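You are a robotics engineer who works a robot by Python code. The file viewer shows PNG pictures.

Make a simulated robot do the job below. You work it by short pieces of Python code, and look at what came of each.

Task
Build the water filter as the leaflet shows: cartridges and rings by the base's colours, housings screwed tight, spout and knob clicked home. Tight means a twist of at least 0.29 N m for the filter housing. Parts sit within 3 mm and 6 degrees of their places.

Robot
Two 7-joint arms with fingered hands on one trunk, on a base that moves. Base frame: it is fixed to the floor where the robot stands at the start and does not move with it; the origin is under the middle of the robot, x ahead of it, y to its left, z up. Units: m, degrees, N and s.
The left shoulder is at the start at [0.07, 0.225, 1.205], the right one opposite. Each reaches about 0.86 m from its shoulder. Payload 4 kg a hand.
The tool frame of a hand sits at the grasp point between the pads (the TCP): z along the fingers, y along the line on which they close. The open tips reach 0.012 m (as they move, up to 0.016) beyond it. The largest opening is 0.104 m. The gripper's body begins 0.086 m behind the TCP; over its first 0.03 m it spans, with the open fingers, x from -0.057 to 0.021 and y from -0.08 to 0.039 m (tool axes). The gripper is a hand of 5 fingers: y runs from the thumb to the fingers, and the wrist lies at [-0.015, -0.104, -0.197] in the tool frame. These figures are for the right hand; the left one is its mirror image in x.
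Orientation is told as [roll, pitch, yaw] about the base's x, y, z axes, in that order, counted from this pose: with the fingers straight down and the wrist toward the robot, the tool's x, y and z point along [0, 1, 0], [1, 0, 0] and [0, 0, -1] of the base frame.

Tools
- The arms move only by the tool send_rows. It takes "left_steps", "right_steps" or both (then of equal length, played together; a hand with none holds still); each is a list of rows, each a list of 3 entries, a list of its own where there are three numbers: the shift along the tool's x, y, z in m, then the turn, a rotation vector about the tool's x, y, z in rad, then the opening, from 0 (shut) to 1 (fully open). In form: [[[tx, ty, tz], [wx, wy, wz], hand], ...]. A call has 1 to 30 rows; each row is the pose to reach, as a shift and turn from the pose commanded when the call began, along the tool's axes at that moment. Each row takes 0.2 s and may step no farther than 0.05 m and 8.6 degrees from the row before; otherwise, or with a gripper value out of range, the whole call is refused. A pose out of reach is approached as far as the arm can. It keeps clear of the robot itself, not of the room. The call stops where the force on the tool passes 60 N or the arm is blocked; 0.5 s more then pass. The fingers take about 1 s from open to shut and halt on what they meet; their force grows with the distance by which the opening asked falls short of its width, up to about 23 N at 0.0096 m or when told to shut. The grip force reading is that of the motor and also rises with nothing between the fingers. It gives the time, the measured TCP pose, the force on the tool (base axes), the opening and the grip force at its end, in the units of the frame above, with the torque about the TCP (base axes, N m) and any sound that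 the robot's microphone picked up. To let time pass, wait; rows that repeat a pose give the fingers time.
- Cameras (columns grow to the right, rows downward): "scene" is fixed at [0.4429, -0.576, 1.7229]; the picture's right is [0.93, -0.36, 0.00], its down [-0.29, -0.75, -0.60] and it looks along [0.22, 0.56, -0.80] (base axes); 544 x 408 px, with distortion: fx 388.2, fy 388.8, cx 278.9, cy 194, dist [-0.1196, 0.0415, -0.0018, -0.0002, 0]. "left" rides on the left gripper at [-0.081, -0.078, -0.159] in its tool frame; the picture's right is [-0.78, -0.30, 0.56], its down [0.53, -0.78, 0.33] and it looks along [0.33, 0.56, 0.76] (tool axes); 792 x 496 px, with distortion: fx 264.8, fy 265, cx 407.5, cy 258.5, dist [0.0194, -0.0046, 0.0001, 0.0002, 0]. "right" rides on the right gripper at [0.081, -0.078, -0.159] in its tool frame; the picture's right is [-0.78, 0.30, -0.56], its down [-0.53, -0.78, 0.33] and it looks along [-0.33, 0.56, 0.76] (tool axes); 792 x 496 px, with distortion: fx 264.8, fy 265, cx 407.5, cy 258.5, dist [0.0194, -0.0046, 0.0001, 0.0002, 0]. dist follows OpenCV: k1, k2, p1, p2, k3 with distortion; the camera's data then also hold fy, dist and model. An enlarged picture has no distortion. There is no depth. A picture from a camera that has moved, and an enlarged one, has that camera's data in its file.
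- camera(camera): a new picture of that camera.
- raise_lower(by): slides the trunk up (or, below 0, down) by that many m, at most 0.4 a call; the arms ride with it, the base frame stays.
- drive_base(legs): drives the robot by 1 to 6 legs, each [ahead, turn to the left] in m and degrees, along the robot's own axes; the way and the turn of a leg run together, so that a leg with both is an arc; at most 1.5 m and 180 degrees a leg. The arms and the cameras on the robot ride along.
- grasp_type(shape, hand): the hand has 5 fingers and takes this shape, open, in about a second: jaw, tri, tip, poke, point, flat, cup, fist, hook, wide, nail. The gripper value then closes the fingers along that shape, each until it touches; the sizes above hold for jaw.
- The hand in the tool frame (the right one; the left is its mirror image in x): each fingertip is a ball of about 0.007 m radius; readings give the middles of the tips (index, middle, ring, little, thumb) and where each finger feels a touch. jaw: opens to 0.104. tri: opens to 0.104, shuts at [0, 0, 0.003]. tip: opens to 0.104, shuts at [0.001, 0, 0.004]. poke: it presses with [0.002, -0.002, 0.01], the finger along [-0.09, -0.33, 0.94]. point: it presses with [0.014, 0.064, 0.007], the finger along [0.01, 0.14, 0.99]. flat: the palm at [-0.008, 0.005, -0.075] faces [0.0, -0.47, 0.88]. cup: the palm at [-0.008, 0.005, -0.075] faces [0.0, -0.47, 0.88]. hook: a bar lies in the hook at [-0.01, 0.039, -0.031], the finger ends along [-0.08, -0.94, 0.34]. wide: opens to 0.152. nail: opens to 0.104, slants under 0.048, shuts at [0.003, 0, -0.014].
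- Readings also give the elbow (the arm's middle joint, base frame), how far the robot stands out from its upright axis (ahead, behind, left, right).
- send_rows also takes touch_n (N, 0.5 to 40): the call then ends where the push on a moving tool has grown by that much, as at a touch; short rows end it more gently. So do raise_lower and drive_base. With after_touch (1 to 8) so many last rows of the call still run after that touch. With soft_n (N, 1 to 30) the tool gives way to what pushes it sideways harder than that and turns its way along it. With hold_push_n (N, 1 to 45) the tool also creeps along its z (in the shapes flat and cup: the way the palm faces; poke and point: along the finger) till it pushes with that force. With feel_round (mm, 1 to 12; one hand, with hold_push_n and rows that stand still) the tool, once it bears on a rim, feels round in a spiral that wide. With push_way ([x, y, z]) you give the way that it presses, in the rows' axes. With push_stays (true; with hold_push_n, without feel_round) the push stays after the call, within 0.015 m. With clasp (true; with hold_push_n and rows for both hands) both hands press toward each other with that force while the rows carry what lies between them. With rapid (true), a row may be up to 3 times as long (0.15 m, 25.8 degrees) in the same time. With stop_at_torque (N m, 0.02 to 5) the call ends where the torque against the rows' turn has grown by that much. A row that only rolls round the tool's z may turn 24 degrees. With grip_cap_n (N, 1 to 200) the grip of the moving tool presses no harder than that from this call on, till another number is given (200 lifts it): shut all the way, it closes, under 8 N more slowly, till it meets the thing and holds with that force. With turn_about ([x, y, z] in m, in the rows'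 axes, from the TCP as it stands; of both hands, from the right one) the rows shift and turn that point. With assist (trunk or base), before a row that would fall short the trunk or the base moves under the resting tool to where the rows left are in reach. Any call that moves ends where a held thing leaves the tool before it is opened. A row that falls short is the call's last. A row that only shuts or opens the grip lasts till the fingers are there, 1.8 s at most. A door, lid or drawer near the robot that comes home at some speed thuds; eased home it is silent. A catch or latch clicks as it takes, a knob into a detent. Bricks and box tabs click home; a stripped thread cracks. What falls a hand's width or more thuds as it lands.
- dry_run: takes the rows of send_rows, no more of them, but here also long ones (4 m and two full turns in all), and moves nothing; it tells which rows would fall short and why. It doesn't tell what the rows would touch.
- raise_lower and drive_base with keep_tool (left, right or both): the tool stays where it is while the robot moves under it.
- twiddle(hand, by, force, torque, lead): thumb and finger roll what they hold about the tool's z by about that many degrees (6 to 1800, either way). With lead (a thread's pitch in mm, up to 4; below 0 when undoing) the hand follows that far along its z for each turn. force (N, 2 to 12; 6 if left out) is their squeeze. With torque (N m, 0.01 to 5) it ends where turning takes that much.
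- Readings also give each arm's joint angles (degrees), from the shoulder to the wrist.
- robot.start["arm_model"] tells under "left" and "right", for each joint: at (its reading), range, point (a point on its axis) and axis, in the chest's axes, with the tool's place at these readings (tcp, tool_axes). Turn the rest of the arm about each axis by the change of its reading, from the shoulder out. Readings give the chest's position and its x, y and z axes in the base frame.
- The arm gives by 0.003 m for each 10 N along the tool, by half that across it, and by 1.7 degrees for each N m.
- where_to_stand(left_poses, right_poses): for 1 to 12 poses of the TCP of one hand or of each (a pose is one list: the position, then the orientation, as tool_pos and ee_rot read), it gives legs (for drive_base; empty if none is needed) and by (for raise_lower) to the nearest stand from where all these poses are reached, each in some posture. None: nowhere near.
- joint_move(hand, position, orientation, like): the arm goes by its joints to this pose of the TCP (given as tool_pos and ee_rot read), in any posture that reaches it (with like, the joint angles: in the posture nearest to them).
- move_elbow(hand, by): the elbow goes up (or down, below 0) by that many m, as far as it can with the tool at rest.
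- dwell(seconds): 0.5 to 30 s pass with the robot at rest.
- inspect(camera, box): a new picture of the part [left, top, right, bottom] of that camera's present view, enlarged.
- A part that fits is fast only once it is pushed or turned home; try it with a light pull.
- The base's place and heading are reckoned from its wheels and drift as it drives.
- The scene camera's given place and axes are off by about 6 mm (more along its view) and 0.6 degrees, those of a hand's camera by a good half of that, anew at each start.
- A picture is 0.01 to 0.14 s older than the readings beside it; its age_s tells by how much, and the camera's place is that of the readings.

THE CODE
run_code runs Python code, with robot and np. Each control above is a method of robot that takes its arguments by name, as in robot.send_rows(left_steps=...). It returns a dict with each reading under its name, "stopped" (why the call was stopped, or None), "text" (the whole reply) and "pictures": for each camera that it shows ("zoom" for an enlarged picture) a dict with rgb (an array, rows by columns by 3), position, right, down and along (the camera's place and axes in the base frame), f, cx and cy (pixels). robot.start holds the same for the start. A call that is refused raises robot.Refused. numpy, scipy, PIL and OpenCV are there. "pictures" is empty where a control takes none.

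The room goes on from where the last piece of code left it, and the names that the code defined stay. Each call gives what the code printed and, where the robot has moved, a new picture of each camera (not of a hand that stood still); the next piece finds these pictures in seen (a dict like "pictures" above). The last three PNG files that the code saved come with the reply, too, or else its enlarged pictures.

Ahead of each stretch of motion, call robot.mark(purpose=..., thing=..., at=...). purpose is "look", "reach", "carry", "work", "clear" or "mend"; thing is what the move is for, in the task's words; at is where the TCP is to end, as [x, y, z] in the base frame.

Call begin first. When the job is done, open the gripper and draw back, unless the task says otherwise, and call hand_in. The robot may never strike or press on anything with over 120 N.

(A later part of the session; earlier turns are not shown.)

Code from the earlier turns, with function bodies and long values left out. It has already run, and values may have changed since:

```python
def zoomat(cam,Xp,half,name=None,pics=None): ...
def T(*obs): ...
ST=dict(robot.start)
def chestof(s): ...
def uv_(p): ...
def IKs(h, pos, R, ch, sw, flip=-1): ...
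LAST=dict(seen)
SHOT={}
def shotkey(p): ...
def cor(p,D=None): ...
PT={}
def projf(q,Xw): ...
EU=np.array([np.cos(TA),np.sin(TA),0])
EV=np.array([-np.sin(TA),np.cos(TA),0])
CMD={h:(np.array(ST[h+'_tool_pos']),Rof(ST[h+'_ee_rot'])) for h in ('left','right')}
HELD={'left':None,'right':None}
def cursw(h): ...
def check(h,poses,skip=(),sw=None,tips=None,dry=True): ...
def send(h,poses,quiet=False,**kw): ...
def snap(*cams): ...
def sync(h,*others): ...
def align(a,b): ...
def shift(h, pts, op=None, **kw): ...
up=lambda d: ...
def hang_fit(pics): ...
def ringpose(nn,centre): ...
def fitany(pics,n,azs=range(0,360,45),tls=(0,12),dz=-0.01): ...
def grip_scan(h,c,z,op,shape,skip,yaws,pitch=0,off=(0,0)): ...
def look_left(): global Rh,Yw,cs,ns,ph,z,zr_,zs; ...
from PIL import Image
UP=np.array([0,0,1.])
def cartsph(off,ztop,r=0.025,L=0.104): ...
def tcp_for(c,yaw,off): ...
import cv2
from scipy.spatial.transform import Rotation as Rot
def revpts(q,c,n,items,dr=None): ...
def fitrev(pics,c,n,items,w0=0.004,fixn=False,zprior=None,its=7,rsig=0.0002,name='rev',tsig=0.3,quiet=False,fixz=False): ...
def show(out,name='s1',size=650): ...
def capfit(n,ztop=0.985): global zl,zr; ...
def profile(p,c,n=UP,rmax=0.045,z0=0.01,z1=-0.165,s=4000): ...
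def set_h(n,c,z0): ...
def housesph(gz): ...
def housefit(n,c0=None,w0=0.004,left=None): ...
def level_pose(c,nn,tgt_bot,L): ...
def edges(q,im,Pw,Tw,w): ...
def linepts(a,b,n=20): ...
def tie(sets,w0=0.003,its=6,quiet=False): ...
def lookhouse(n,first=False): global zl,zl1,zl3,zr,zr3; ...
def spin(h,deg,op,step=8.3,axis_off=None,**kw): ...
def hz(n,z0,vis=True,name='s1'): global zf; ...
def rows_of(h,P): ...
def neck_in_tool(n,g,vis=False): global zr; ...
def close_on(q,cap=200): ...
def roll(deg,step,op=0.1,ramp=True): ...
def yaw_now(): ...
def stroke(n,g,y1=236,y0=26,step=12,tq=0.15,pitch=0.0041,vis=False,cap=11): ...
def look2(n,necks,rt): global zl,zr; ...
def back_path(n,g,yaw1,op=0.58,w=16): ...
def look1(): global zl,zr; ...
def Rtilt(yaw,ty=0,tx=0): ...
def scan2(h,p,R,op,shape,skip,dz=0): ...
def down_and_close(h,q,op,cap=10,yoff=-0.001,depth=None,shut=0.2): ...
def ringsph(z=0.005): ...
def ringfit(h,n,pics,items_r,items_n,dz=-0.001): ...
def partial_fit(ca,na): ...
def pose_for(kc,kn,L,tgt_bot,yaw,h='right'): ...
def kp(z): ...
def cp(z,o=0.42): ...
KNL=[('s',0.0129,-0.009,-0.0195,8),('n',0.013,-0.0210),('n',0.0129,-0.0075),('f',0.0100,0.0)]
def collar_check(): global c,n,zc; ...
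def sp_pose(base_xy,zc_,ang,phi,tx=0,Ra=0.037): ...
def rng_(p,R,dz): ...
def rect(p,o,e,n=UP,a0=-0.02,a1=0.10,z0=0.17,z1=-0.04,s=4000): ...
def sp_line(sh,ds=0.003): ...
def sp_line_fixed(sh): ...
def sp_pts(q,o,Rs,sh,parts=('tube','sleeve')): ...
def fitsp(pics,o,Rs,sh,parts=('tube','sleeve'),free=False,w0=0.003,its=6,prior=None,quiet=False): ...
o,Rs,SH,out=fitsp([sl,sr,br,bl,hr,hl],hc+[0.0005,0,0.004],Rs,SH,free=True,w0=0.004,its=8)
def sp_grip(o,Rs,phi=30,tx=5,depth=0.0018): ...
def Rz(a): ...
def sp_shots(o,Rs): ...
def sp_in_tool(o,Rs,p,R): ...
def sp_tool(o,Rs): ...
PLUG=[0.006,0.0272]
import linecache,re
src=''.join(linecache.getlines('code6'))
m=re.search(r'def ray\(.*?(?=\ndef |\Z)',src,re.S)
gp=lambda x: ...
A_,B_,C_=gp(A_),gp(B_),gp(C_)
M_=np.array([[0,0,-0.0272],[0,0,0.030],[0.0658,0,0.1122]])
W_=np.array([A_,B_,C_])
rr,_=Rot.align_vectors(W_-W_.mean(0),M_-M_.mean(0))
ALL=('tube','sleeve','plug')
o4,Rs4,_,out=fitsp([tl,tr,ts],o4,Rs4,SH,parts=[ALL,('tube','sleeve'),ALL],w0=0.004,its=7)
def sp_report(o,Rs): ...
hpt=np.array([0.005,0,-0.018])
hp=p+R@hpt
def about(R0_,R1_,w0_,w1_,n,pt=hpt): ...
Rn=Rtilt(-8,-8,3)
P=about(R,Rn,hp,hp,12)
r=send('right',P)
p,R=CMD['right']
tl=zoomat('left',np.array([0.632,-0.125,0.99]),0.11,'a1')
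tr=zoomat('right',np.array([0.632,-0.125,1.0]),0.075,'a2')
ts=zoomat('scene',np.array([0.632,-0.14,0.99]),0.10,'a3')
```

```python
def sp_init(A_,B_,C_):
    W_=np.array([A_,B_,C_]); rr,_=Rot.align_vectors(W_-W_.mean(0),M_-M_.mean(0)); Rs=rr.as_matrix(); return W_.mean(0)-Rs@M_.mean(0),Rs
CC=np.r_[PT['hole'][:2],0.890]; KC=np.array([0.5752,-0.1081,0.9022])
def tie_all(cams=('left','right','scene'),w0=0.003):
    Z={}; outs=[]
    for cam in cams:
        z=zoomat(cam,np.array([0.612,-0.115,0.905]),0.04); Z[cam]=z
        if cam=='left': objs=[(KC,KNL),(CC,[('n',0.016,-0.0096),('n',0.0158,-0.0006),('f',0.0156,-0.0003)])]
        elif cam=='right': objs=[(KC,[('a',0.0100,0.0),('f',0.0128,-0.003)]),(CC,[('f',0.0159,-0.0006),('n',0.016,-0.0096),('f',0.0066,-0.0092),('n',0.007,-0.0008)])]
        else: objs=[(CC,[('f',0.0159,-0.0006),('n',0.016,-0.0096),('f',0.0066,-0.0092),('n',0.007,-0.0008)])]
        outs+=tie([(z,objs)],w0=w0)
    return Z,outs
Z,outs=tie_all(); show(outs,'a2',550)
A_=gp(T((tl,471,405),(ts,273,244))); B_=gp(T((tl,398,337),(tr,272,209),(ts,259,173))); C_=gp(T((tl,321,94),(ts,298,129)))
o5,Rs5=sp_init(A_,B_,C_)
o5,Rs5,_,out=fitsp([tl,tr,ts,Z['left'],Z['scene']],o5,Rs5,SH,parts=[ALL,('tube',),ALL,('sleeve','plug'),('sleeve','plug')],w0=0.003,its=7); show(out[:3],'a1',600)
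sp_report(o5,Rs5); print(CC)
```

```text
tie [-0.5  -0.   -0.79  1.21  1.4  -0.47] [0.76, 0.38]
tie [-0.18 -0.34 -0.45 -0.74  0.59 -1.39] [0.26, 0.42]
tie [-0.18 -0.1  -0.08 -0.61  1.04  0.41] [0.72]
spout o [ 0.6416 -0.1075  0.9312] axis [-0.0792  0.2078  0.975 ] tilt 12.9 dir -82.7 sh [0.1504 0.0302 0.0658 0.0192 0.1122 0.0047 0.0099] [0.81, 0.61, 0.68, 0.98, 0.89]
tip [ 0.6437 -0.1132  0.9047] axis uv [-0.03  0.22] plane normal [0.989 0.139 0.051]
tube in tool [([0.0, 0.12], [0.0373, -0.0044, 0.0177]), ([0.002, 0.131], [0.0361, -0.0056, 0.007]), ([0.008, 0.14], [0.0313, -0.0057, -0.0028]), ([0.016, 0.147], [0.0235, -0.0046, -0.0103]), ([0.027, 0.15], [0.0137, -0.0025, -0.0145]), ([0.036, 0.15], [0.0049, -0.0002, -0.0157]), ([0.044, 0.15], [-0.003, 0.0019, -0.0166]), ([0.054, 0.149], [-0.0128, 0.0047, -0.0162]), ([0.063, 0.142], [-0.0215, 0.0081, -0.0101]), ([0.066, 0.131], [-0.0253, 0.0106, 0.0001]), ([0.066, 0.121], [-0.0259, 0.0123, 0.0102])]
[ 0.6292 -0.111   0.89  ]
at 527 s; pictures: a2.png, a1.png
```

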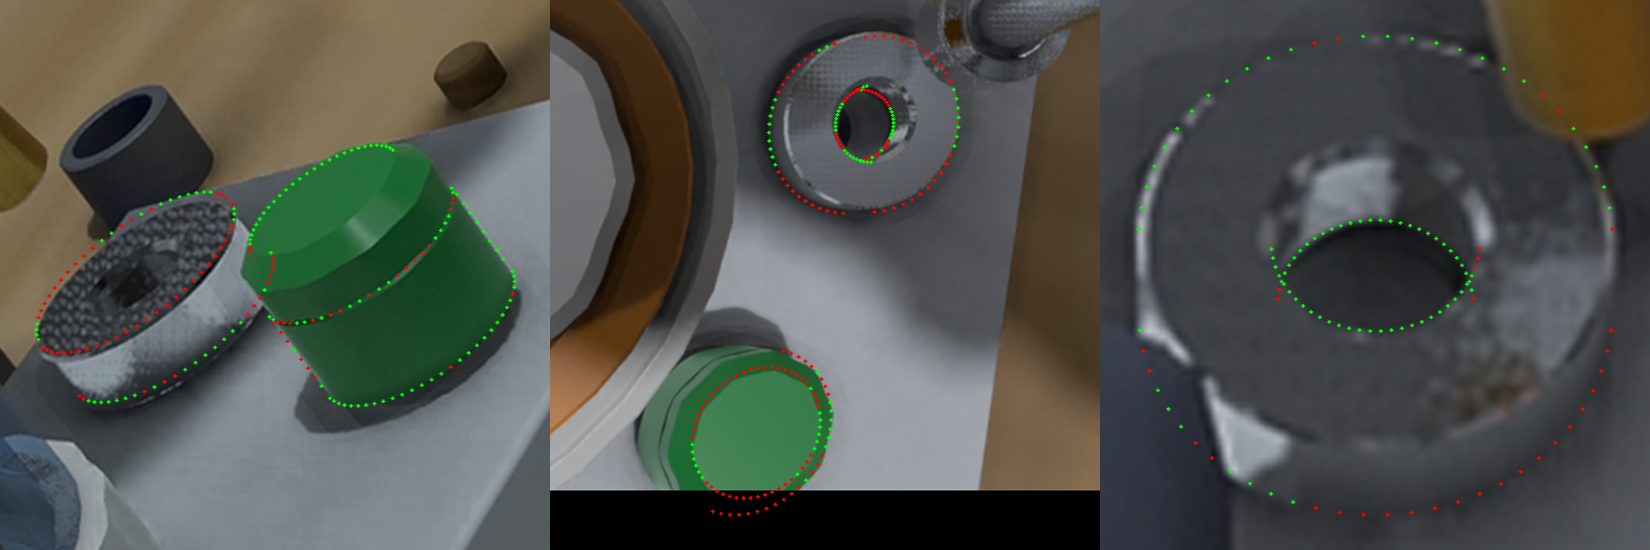

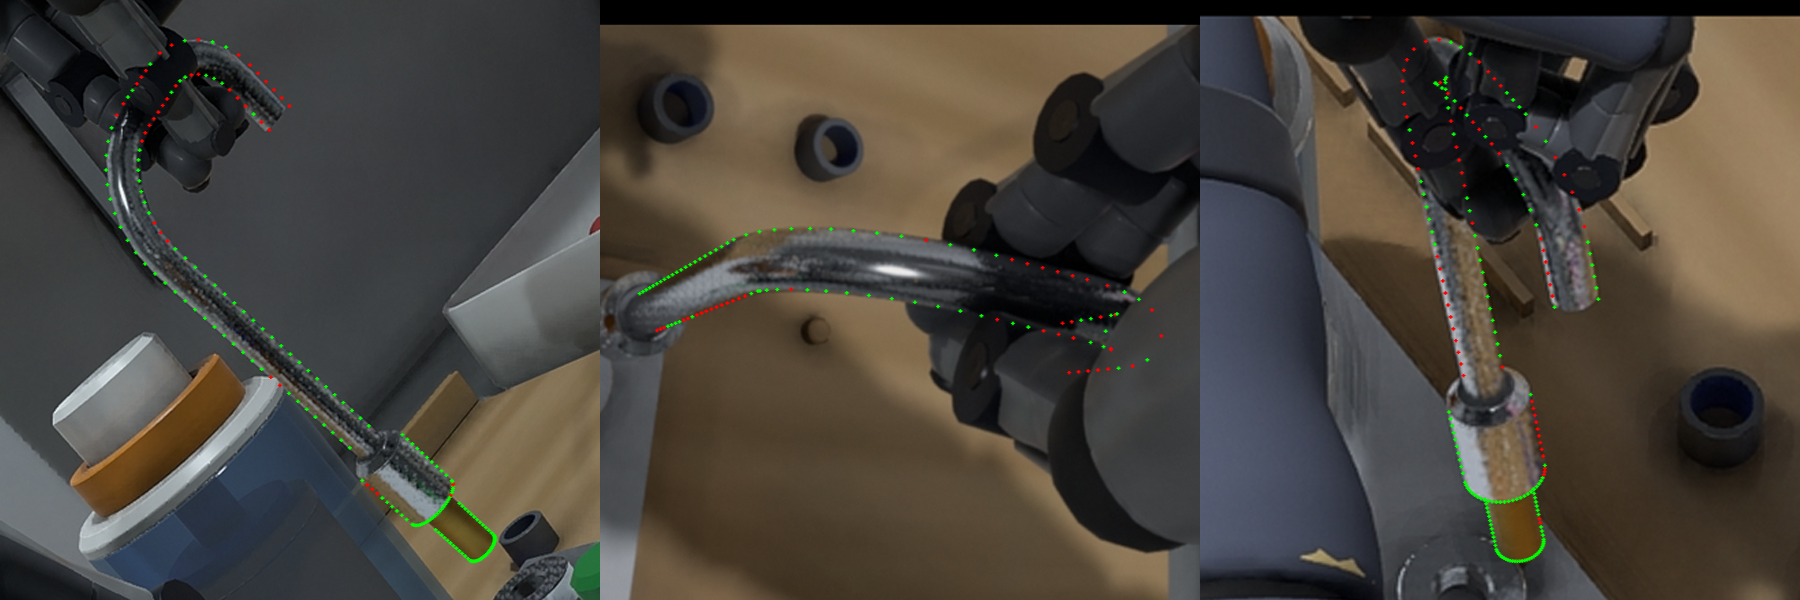

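```python
def glide(d,n=6,**kw):
    s=(1-np.cos(np.linspace(0,np.pi,n+1)[1:]))/2
    return shift('right',[np.array(d)*k for k in s],**kw)
tip=o5-Rs5[:,2]*PLUG[1]; lean=np.r_[Rs5[:2,2],0]; lean/=np.linalg.norm(lean)
d=CC+lean*0.0005+[0,0,0.0065]-tip; print(d)
r=glide(d,7)
def sp_look(o,Rs,w0=0.003,pic=True):
    global Z,tl,tr,ts
    snap('left','right','scene')
    for k in [k for k in SHOT if k in (shotkey(LAST['left']),shotkey(LAST['right']))]: SHOT.pop(k)
    tl=zoomat('left',np.array([0.632,-0.12,0.98]),0.11); tr=zoomat('right',np.array([0.632,-0.125,1.0]),0.075); ts=zoomat('scene',np.array([0.632,-0.14,0.98]),0.10)
    Z={cam:zoomat(cam,np.array([0.618,-0.112,0.905]),0.04) for cam in ('left','right','scene')}
    tie([(Z['left'],[(KC,KNL)])],w0=0.003)
    o,Rs,_,out=fitsp([tl,tr,ts,Z['left'],Z['scene']],o,Rs,SH,parts=[('tube',),('tube',),('tube',),('sleeve','plug'),('sleeve','plug')],w0=w0,its=7); show(out[:3],'a1',500)
    ims=[]
    for cam in ('left','scene','right'):
        z=Z[cam]; q=cor(z); u,v=projf(q,(CC+[0,0,0.008])[None])[0]; hs=0.028*q['f']/((CC-q['position'])@q['along']); size=600
        Mx=np.array([[size/2/hs,0,size/2-u*size/2/hs],[0,size/2/hs,size/2-v*size/2/hs]])
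        im=np.clip(cv2.warpAffine(z['rgb'],Mx,(size,size),flags=cv2.INTER_CUBIC).astype(float)*1.5,0,255).astype(np.uint8)
        t_=np.linspace(0,2*np.pi,28); ring=lambda c_,r_,e1=np.array([1.,0,0]),e2=np.array([0,1.,0]): c_+r_*(np.outer(np.cos(t_),e1)+np.outer(np.sin(t_),e2))
        for Pw,col in ((ring(CC,0.0078),(255,0,0)),(ring(CC-[0,0,0.0005],0.016),(255,0,0)),(ring(o-Rs[:,2]*(PLUG[1]-0.001),0.006,Rs[:,0],Rs[:,1]),(0,255,0)),(ring(o,0.0099,Rs[:,0],Rs[:,1]),(0,255,255))):
            for uu,vv in projf(q,Pw)@Mx[:,:2].T+Mx[:,2]: cv2.circle(im,(int(uu*16),int(vv*16)),16,col,-1,cv2.LINE_AA,4)
        ims.append(im)
    Image.fromarray(np.hstack(ims)).save('a2.png')
    print('tip-CC',((o-Rs[:,2]*PLUG[1]-CC)*1000).round(1),'foot-CC',((o-CC)*1000).round(1),'axis uv',np.round([Rs[:,2]@EU,Rs[:,2]@EV],3))
    p,R=CMD['right']; print('bar(a=33) in tool',((o+Rs[:,0]*0.033+Rs[:,2]*SH[0]-p)@R).round(4))
    return o,Rs
o5,Rs5=sp_look(o5+d,Rs5)
```

```text
[-0.0147  0.0026 -0.0082]
t 528.5 | tool_pos [0.6158, -0.1175, 1.0617] | ee_rot [-7.7, 3.0, -8.5] | force [0.7, 0.5, -0.3] | wrist_torque [0.0, 0.03, -0.01] | opening 0.0 | gripper_force 14.9 | joint angles [35.3, 50.8, -56.7, 133.5, 22.6, -106.2, 79.4] | elbow [0.47, -0.3912, 1.2122]
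   > right_touch: [[0.0078, 0.0039, -0.0144], -, -, -, -]
   > right joints allow a turn about the tool's z of: [10.0, -260.0]
right at [ 0.6165 -0.1182  1.0611] [-7.83  3.06 -8.42]
tie [-0.28 -0.03 -0.77  0.94  1.97 -0.39] [0.83]
spout o [ 0.624  -0.1087  0.9216] axis [-0.0745  0.2255  0.9714] tilt 13.7 dir -81.4 sh [0.1504 0.0302 0.0658 0.0192 0.1122 0.0047 0.0099] [0.71, 0.52, 0.55, 0.97, 0.93]
tip-CC [-3.2 -3.8  5.2] foot-CC [-5.2  2.4 31.6] axis uv [-0.022  0.236]
bar(a=33) in tool [ 0.0096 -0.0014 -0.0158]
at 528 s; pictures: scene, right, a1.png, a2.png
```

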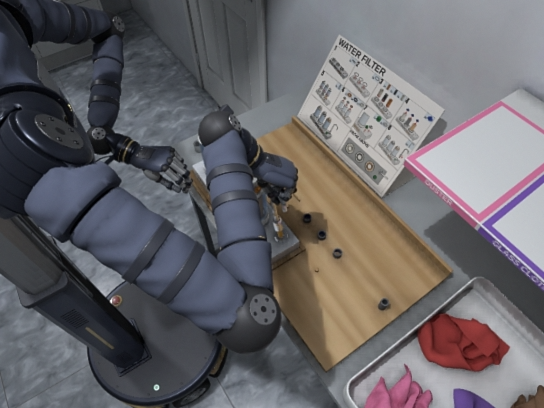

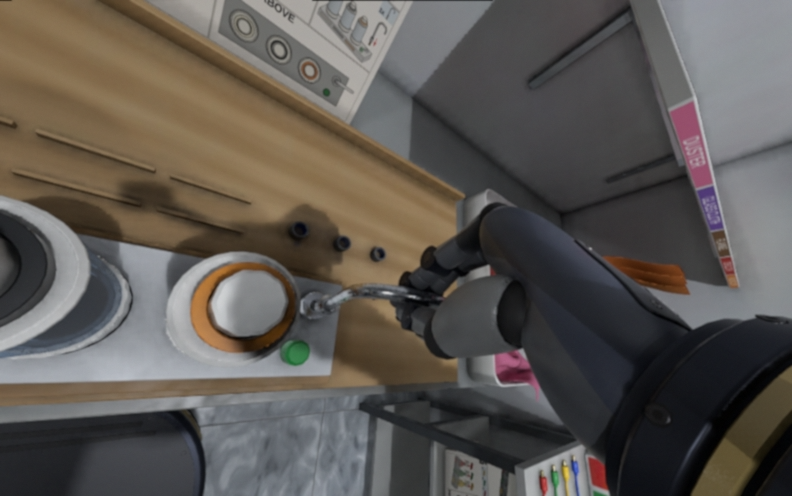

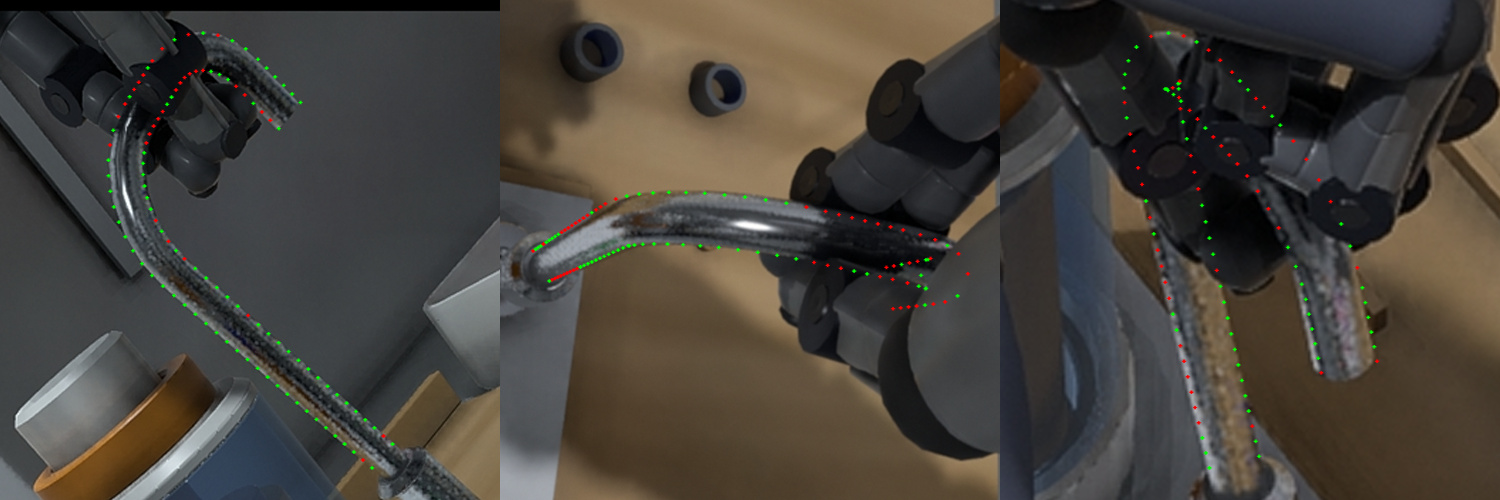

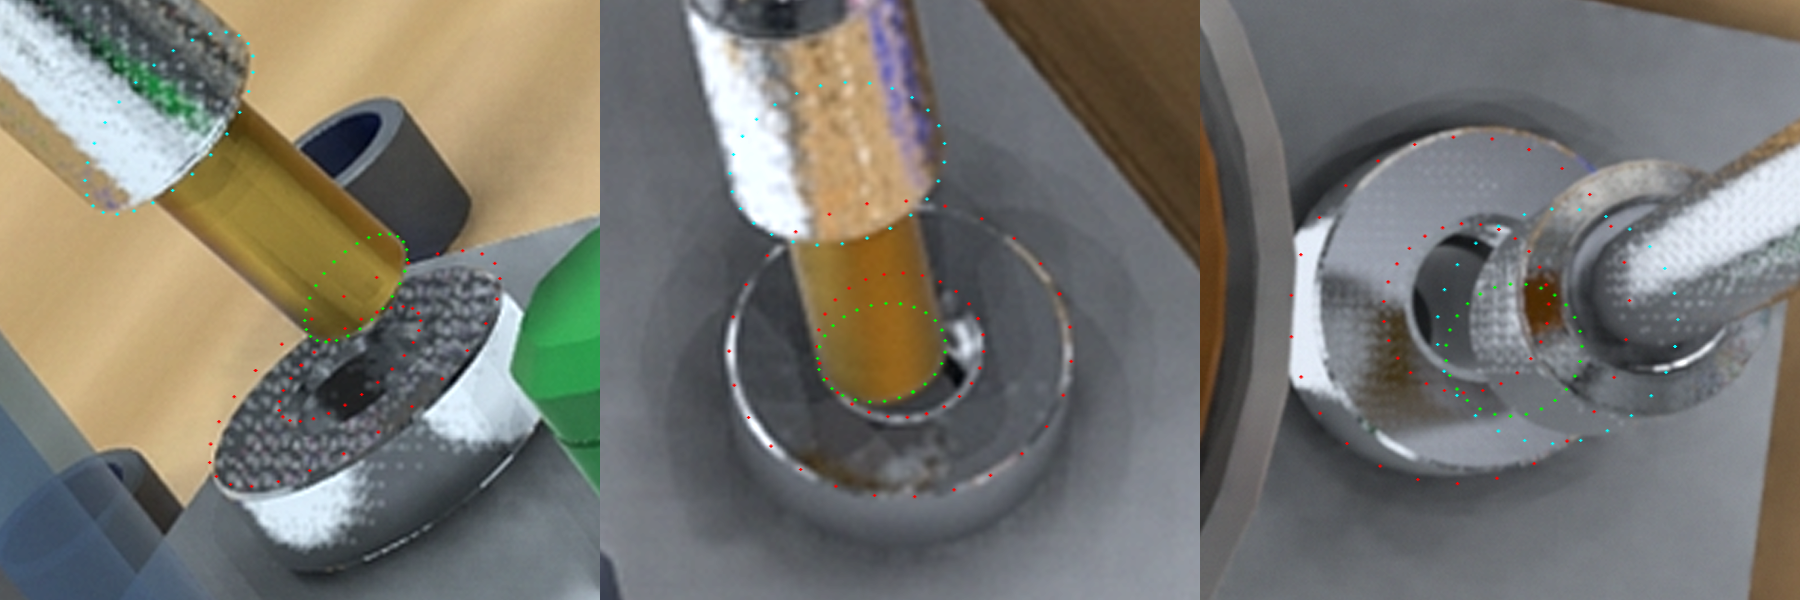

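```python
def arcpts(q,c,it,keep=None):
    P_,T_,_=revpts(q,np.array(c,float),UP,it); return P_,T_
def tie_collar(Z,o,Rs,w0=0.003,quiet=False):
    outs=[]
    for cam,z in Z.items():
        q=cor(z); cam_=np.array(q['position'])
        it={'left':[('n',0.0157,-0.0098),('n',0.0153,0.0),('f',0.0155,-0.0002)],'right':[('f',0.0159,-0.0005),('n',0.016,-0.0094),('n',0.0153,0.0),('n',0.0066,-0.0012)],'scene':[('f',0.0157,-0.0003),('n',0.0156,-0.0003),('n',0.016,-0.0094),('n',0.007,-0.0008)]}[cam]
        P_,T_=arcpts(q,CC,it)
        # drop points hidden by the spout or the knob
        blk=[(o+Rs[:,2]*s,0.0115 if s>-0.002 else 0.0075) for s in np.arange(-0.026,0.034,0.003)]+[(o+Rs[:,2]*s,0.006) for s in np.arange(0.034,0.12,0.004)]+[(KC-[0,0,s],0.0145) for s in (0.004,0.011,0.018)]
        ok=np.ones(len(P_),bool); dirs=(P_-cam_); dist=np.linalg.norm(dirs,axis=1); dirs/=dist[:,None]
        for c_,r_ in blk:
            t=dirs@(c_-cam_); ok&=~((np.linalg.norm(cam_+dirs*t[:,None]-c_,axis=1)<r_)&(t<dist))
        outs+=tie([(z,[(P_[ok],T_[ok],'pts')])],w0=w0,quiet=quiet)
    return outs
outs=tie_collar(Z,o5,Rs5); show(outs,'a1',550)
SLV=[('n',0.0099,0.0005),('s',0.0099,0.003,0.025,10)]; PLG=[('s',0.006,-0.008,-0.025,12),('n',0.0052,-0.0270)]
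c,n,out=fitrev([Z['left'],Z['scene'],Z['right']],o5,Rs5[:,2],[SLV+PLG,SLV+[('s',0.006,-0.014,-0.025,8),('n',0.0059,-0.0258)],[('n',0.0099,0.0005),('a',0.0099,0.027)]],w0=0.002,name='plug',tsig=0.005); show(out,'a2',550)
print('tip-CC',((c-n*PLUG[1]-CC)*1000).round(1))
```

```text
tie [-0.14 -0.38 -0.09 -0.25  0.72 -1.03] [0.69]
tie [-0.83  0.66 -0.39  1.69  1.92 -0.26] [0.77]
tie [-0.22 -0.03 -0.06 -0.29  1.34  0.61] [0.64]
plug c [ 0.6234 -0.1091  0.9231] n [-0.0708  0.2245  0.9719] tilt 13.6 inl [np.float64(0.86), np.float64(0.84), np.float64(0.8)] dr [[-0.12, 0.02, -0.04, -0.08], [0.08, -0.01, 0.05, 0.38], [-0.13, -0.03]]
tip-CC [-3.8 -4.1  6.7]
at 528 s; pictures: a1.png, a2.png
```

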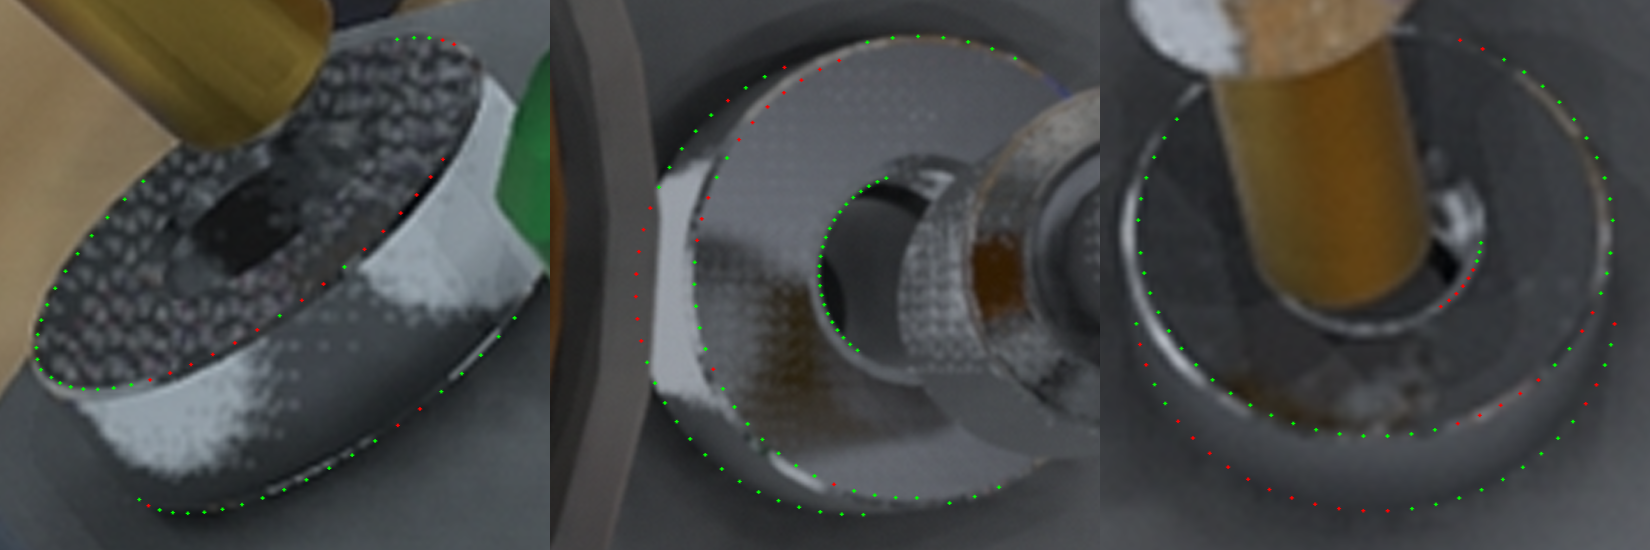

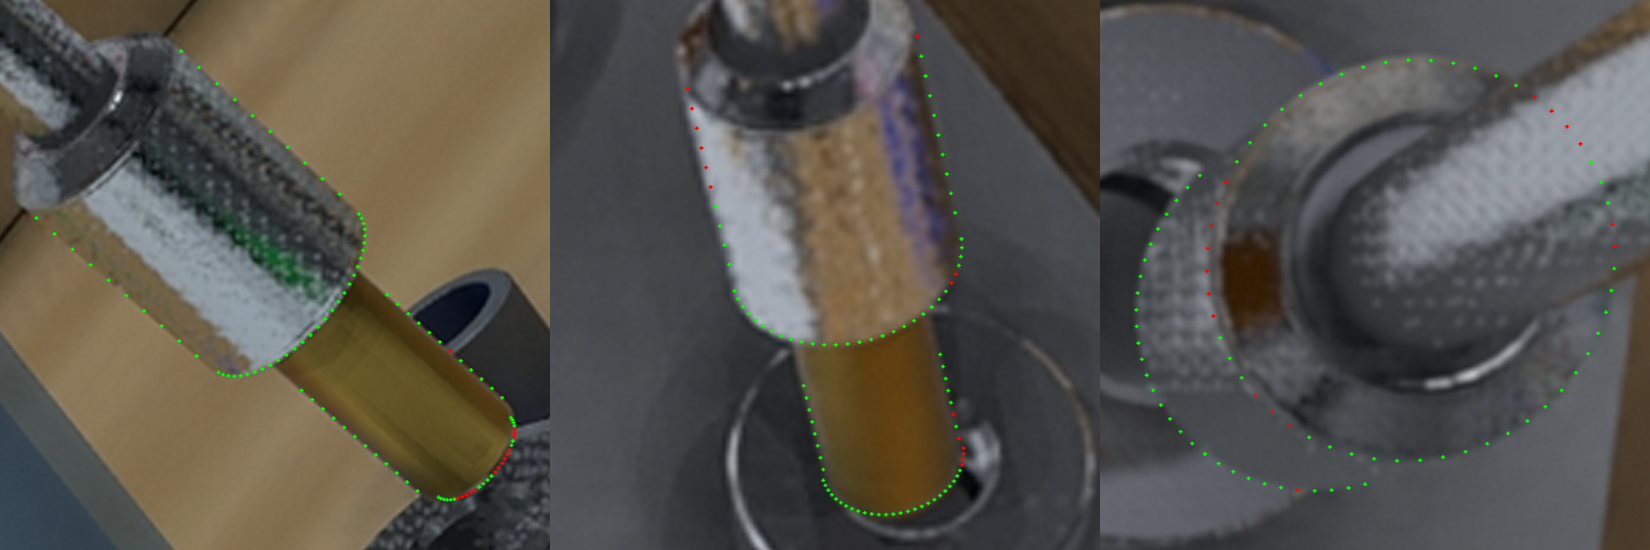

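```python
d=np.array([0.0036,0.0045,-0.0037])
r=glide(d,6)
def plug_look(o,Rs,w0=0.0025,plug=True):
    global Z,tl,tr,ts
    snap('left','right','scene')
    tl=zoomat('left',np.array([0.632,-0.12,0.98]),0.11); tr=zoomat('right',np.array([0.632,-0.125,1.0]),0.075); ts=zoomat('scene',np.array([0.632,-0.14,0.98]),0.10)
    Z={cam:zoomat(cam,np.array([0.624,-0.111,0.905]),0.035) for cam in ('left','right','scene')}
    tie_collar(Z,o,Rs)
    o,Rs,_,out=fitsp([tl,tr,ts,Z['left'],Z['scene']],o,Rs,SH,parts=[('tube',),('tube',),('tube',),('sleeve',),('sleeve',)],w0=w0*1.5,its=7); show(out[:3],'a1',500)
    zb=max(-0.025,-(o[2]-0.893))
    PG=[('s',0.006,-0.006,zb,10)] if zb<-0.009 else []
    PGs=[('s',0.006,-0.014,zb,6)] if zb<-0.017 else []
    c,n,out=fitrev([Z['left'],Z['scene'],Z['right']],o,Rs[:,2],[SLV+PG,SLV+PGs,[('n',0.0099,0.0005),('a',0.0099,0.027)]],w0=w0*0.6,name='plug',tsig=0.004)
    Rs=align(Rs[:,2],n)@Rs; o=c
    ims=[]
    for cam in ('left','scene','right'):
        z=Z[cam]; q=cor(z); u,v=projf(q,(CC+[0,0,0.008])[None])[0]; hs=0.028*q['f']/((CC-q['position'])@q['along']); size=600
        Mx=np.array([[size/2/hs,0,size/2-u*size/2/hs],[0,size/2/hs,size/2-v*size/2/hs]])
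        im=np.clip(cv2.warpAffine(z['rgb'],Mx,(size,size),flags=cv2.INTER_CUBIC).astype(float)*1.5,0,255).astype(np.uint8)
        t_=np.linspace(0,2*np.pi,28); ring=lambda c_,r_,e1=np.array([1.,0,0]),e2=np.array([0,1.,0]): c_+r_*(np.outer(np.cos(t_),e1)+np.outer(np.sin(t_),e2))
        for Pw,col in ((ring(CC,0.0078),(255,0,0)),(ring(CC-[0,0,0.0005],0.016),(255,0,0)),(ring(o-Rs[:,2]*(PLUG[1]-0.001),0.006,Rs[:,0],Rs[:,1]),(0,255,0)),(ring(o,0.0099,Rs[:,0],Rs[:,1]),(0,255,255))):
            for uu,vv in projf(q,Pw)@Mx[:,:2].T+Mx[:,2]: cv2.circle(im,(int(uu*16),int(vv*16)),16,col,-1,cv2.LINE_AA,4)
        ims.append(im)
    Image.fromarray(np.hstack(ims)).save('a2.png')
    print('tip-CC',((o-Rs[:,2]*PLUG[1]-CC)*1000).round(1),'foot-CC',((o-CC)*1000).round(1),'axis uv',np.round([Rs[:,2]@EU,Rs[:,2]@EV],3))
    p,R=CMD['right']; print('bar(a=33) in tool',((o+Rs[:,0]*0.033+Rs[:,2]*SH[0]-p)@R).round(4))
    return o,Rs
o5,Rs5=plug_look(c+d,Rs5)
```

```text
t 529.9 | tool_pos [0.622, -0.1125, 1.0595] | ee_rot [-7.7, 3.0, -8.5] | force [-0.5, 1.2, -0.3] | wrist_torque [-0.02, 0.01, 0.0] | opening 0.0 | gripper_force 14.7 | joint angles [35.7, 49.6, -57.0, 132.1, 22.1, -106.1, 79.0] | elbow [0.4727, -0.3875, 1.2082]
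   > right_touch: [[0.0079, 0.004, -0.014], -, -, -, -]
   > right joints allow a turn about the tool's z of: [10.0, -260.0]
right at [ 0.621  -0.1103  1.0571] [-7.73  3.12 -8.48]
tie [-0.16 -0.34 -0.17 -0.09  0.84 -0.98] [0.68]
tie [-0.5  -0.8   0.18 -1.61  0.99 -0.65] [0.61]
tie [-0.03 -0.03 -0.09 -0.35  0.38  0.06] [0.62]
spout o [ 0.6291 -0.1015  0.9198] axis [-0.0774  0.2116  0.9743] tilt 13.0 dir -81.5 sh [0.1504 0.0302 0.0658 0.0192 0.1122 0.0047 0.0099] [0.7, 0.61, 0.63, 0.98, 0.9]
plug c [ 0.6289 -0.1015  0.9199] n [-0.0849  0.2128  0.9734] tilt 13.2 inl [np.float64(0.99), np.float64(0.76), np.float64(0.83)] dr [[-0.0, 0.01, -0.12], [-0.31, -0.37, 0.0], [0.29, 0.05]]
tip-CC [2.  3.8 3.4] foot-CC [-0.3  9.6 29.9] axis uv [-0.035  0.226]
bar(a=33) in tool [ 0.0067 -0.0024 -0.0175]
at 530 s; pictures: scene, right, a1.png, a2.png
```

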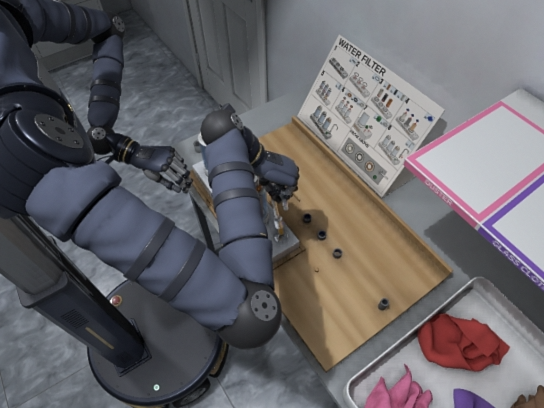

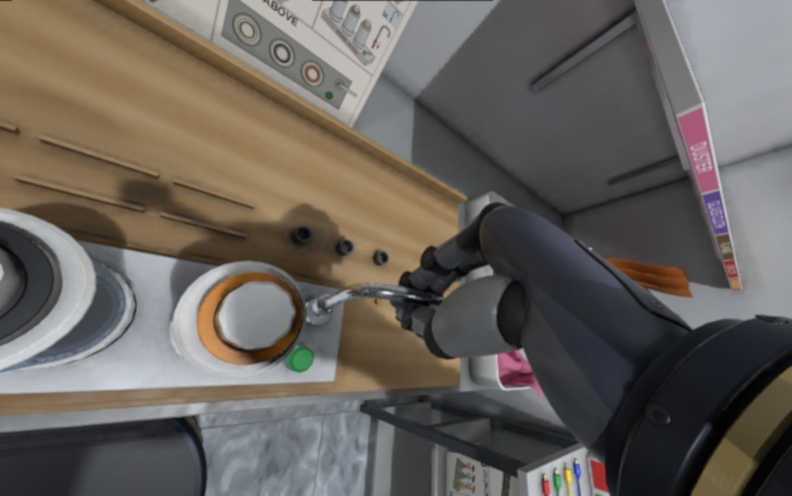

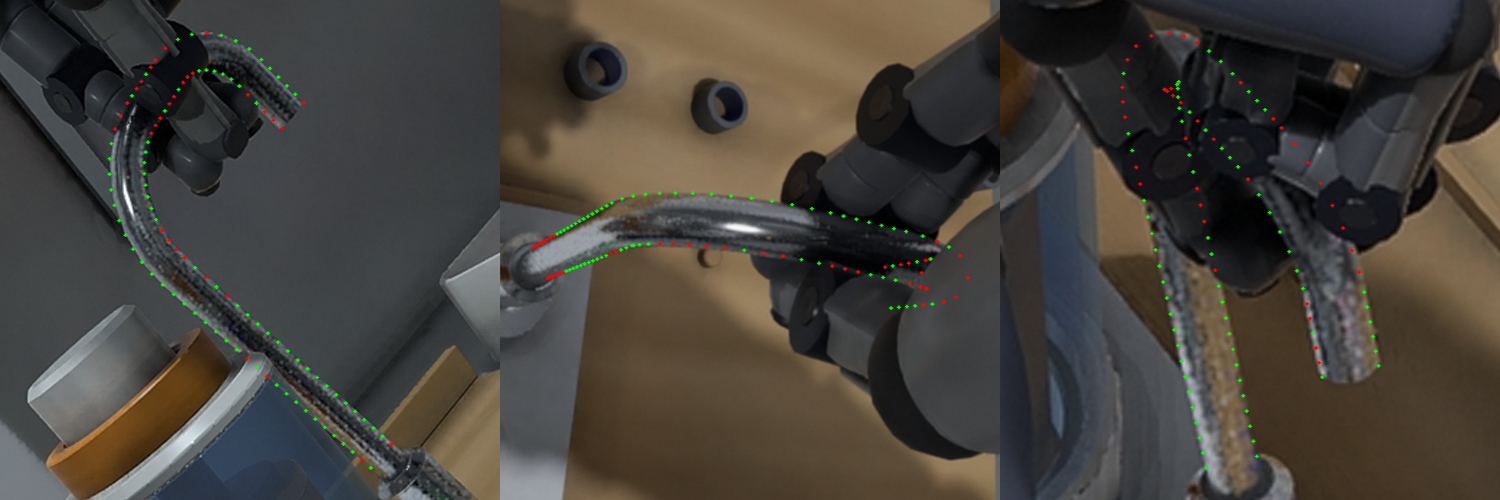

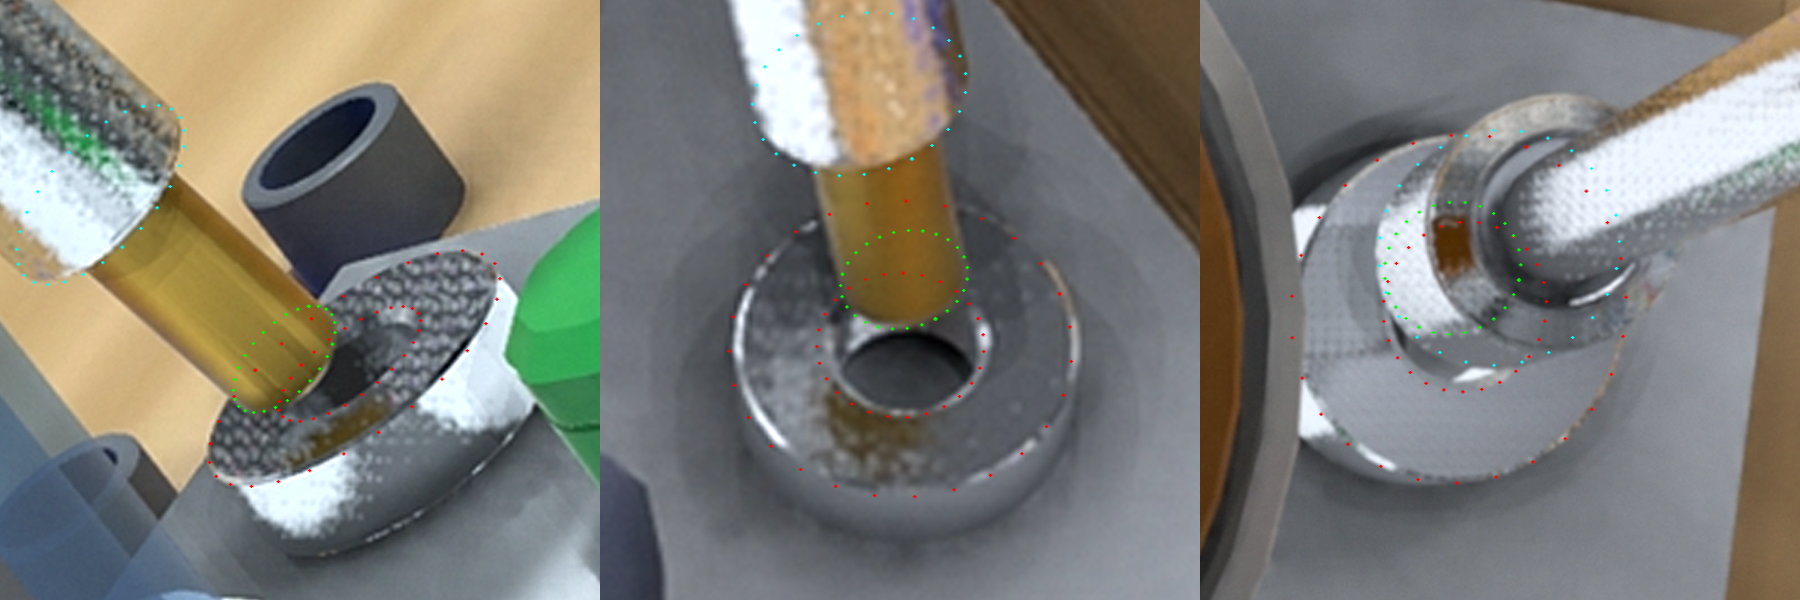

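```python
d=np.array([-0.0016,-0.0024,-0.0008])
r=glide(d,5)
o5,Rs5=plug_look(o5+d,Rs5)
```

```text
t 531.1 | tool_pos [0.6185, -0.1142, 1.0565] | ee_rot [-7.6, 3.1, -8.6] | force [0.1, 0.1, 0.1] | wrist_torque [0.01, 0.01, -0.01] | opening 0.0 | gripper_force 14.6 | joint angles [35.1, 50.1, -57.1, 132.5, 21.8, -105.7, 79.3] | elbow [0.4699, -0.3876, 1.2112]
   > right_touch: [[0.008, 0.0043, -0.0148], -, -, -, -]
   > right joints allow a turn about the tool's z of: [10.0, -260.0]
right at [ 0.6184 -0.1131  1.0575] [-7.76  3.04 -8.39]
tie [-0.15 -0.36 -0.2  -0.06  0.91 -1.  ] [0.73]
tie [-0.58 -0.2  -0.06 -0.3   1.25 -0.47] [0.62]
tie [-0.04 -0.03 -0.09 -0.37  0.37  0.07] [0.7]
spout o [ 0.6261 -0.103   0.9178] axis [-0.0727  0.2055  0.976 ] tilt 12.6 dir -81.1 sh [0.1504 0.0302 0.0658 0.0192 0.1122 0.0047 0.0099] [0.73, 0.6, 0.62, 1.0, 0.96]
plug c [ 0.626  -0.1031  0.9178] n [-0.077   0.2063  0.9755] tilt 12.7 inl [np.float64(1.0), np.float64(0.77), np.float64(0.85)] dr [[-0.07, 0.02, -0.08], [-0.26, -0.09, 0.01], [0.29, 0.11]]
tip-CC [-1.1  2.3  1.3] foot-CC [-3.2  7.9 27.8] axis uv [-0.029  0.218]
bar(a=33) in tool [ 0.0072 -0.0011 -0.0153]
at 531 s; pictures: scene, a1.png, a2.png
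```

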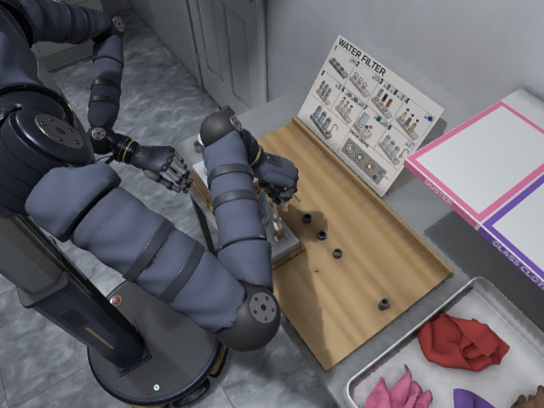

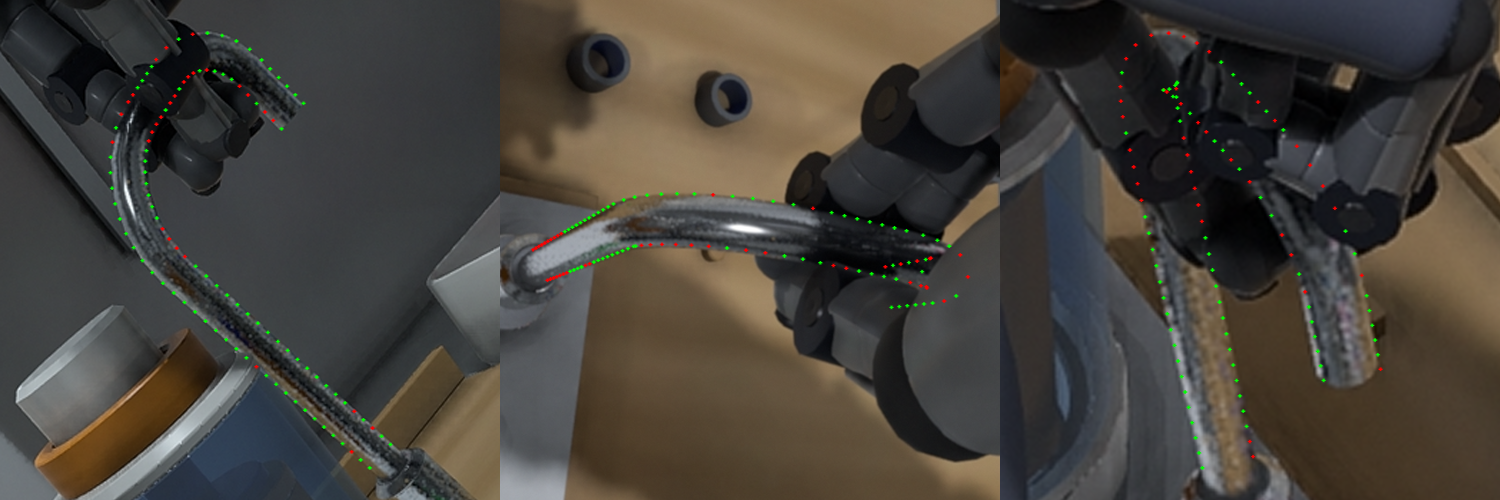

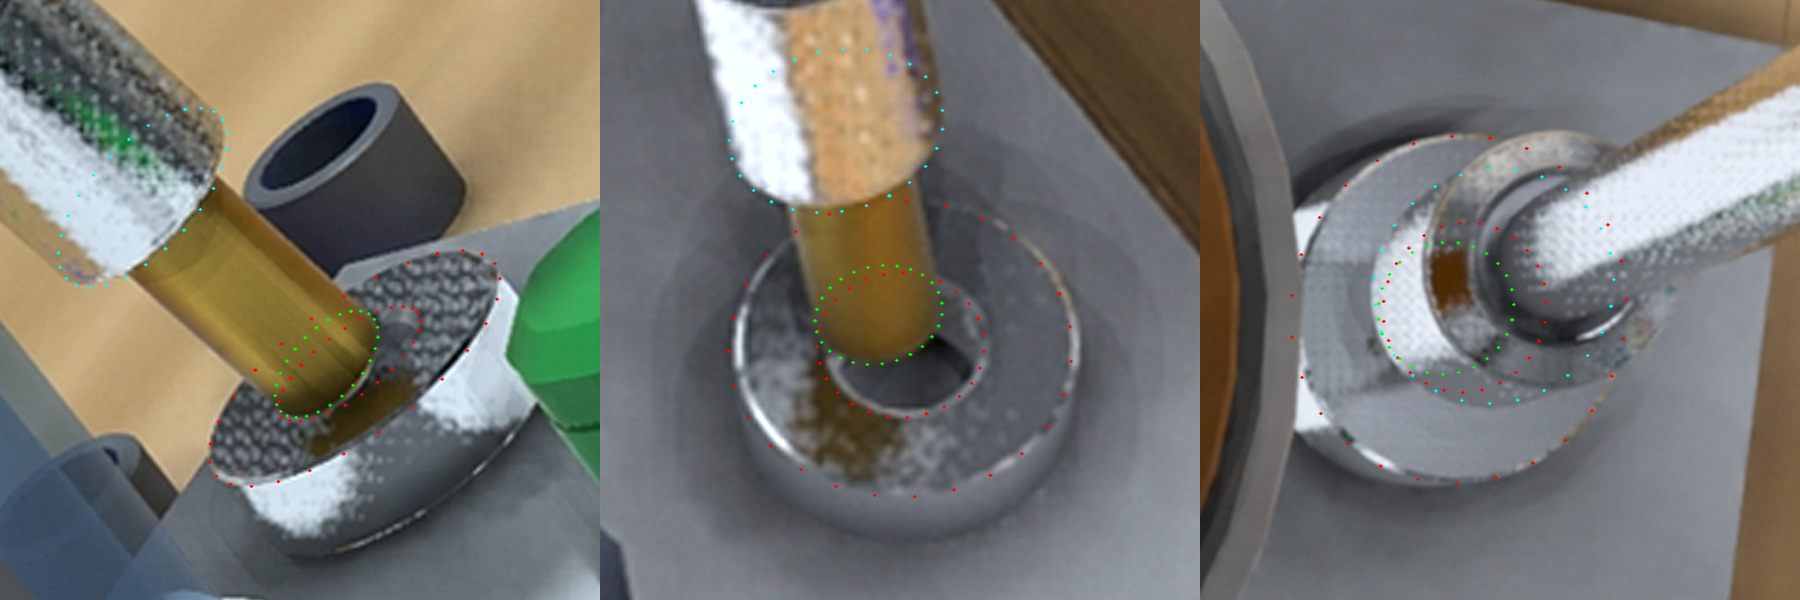

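```python
pts_=[[0.0003,-0.0008,0],[0.0005,-0.0016,-0.0005],[0.0006,-0.002,-0.002],[0.0008,-0.0025,-0.0038],[0.0009,-0.0028,-0.005]]
r=shift('right',pts_)
o5,Rs5=plug_look(o5+np.array(pts_[-1]),Rs5)
```

```text
t 532.5 | tool_pos [0.6197, -0.1182, 1.0528] | ee_rot [-7.6, 3.1, -8.5] | force [-0.4, 0.0, 0.5] | wrist_torque [-0.02, 0.03, -0.03] | opening 0.0 | gripper_force 14.8 | joint angles [34.4, 50.8, -57.1, 132.2, 21.5, -104.6, 79.3] | elbow [0.4682, -0.3941, 1.2085]
   > right_touch: [[0.0079, 0.0031, -0.0145], -, -, -, -]
   > right joints allow a turn about the tool's z of: [70.0, -260.0]
right at [ 0.6184 -0.1176  1.0522] [-7.79  3.06 -8.44]
tie [-0.17 -0.37 -0.18 -0.15  0.91 -1.06] [0.73]
tie [-0.19  0.01 -0.08  0.17  0.5  -0.12] [0.64]
tie [-0.05 -0.02 -0.07 -0.3   0.39  0.13] [0.62]
spout o [ 0.6279 -0.1069  0.9135] axis [-0.0831  0.2068  0.9748] tilt 12.9 dir -81.1 sh [0.1504 0.0302 0.0658 0.0192 0.1122 0.0047 0.0099] [0.69, 0.57, 0.52, 0.94, 0.88]
plug c [ 0.6277 -0.107   0.9135] n [-0.085   0.2078  0.9745] tilt 13.0 inl [np.float64(0.96), np.float64(0.73), np.float64(0.65)] dr [[-0.07, 0.01, -0.06], [-0.3, 0.01, 0.01], [0.29, -0.04]]
tip-CC [ 0.8 -1.6 -3. ] foot-CC [-1.5  4.1 23.5] axis uv [-0.036  0.222]
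bar(a=33) in tool [ 0.008  -0.0008 -0.0164]
at 533 s; pictures: scene, right, a1.png, a2.png
```

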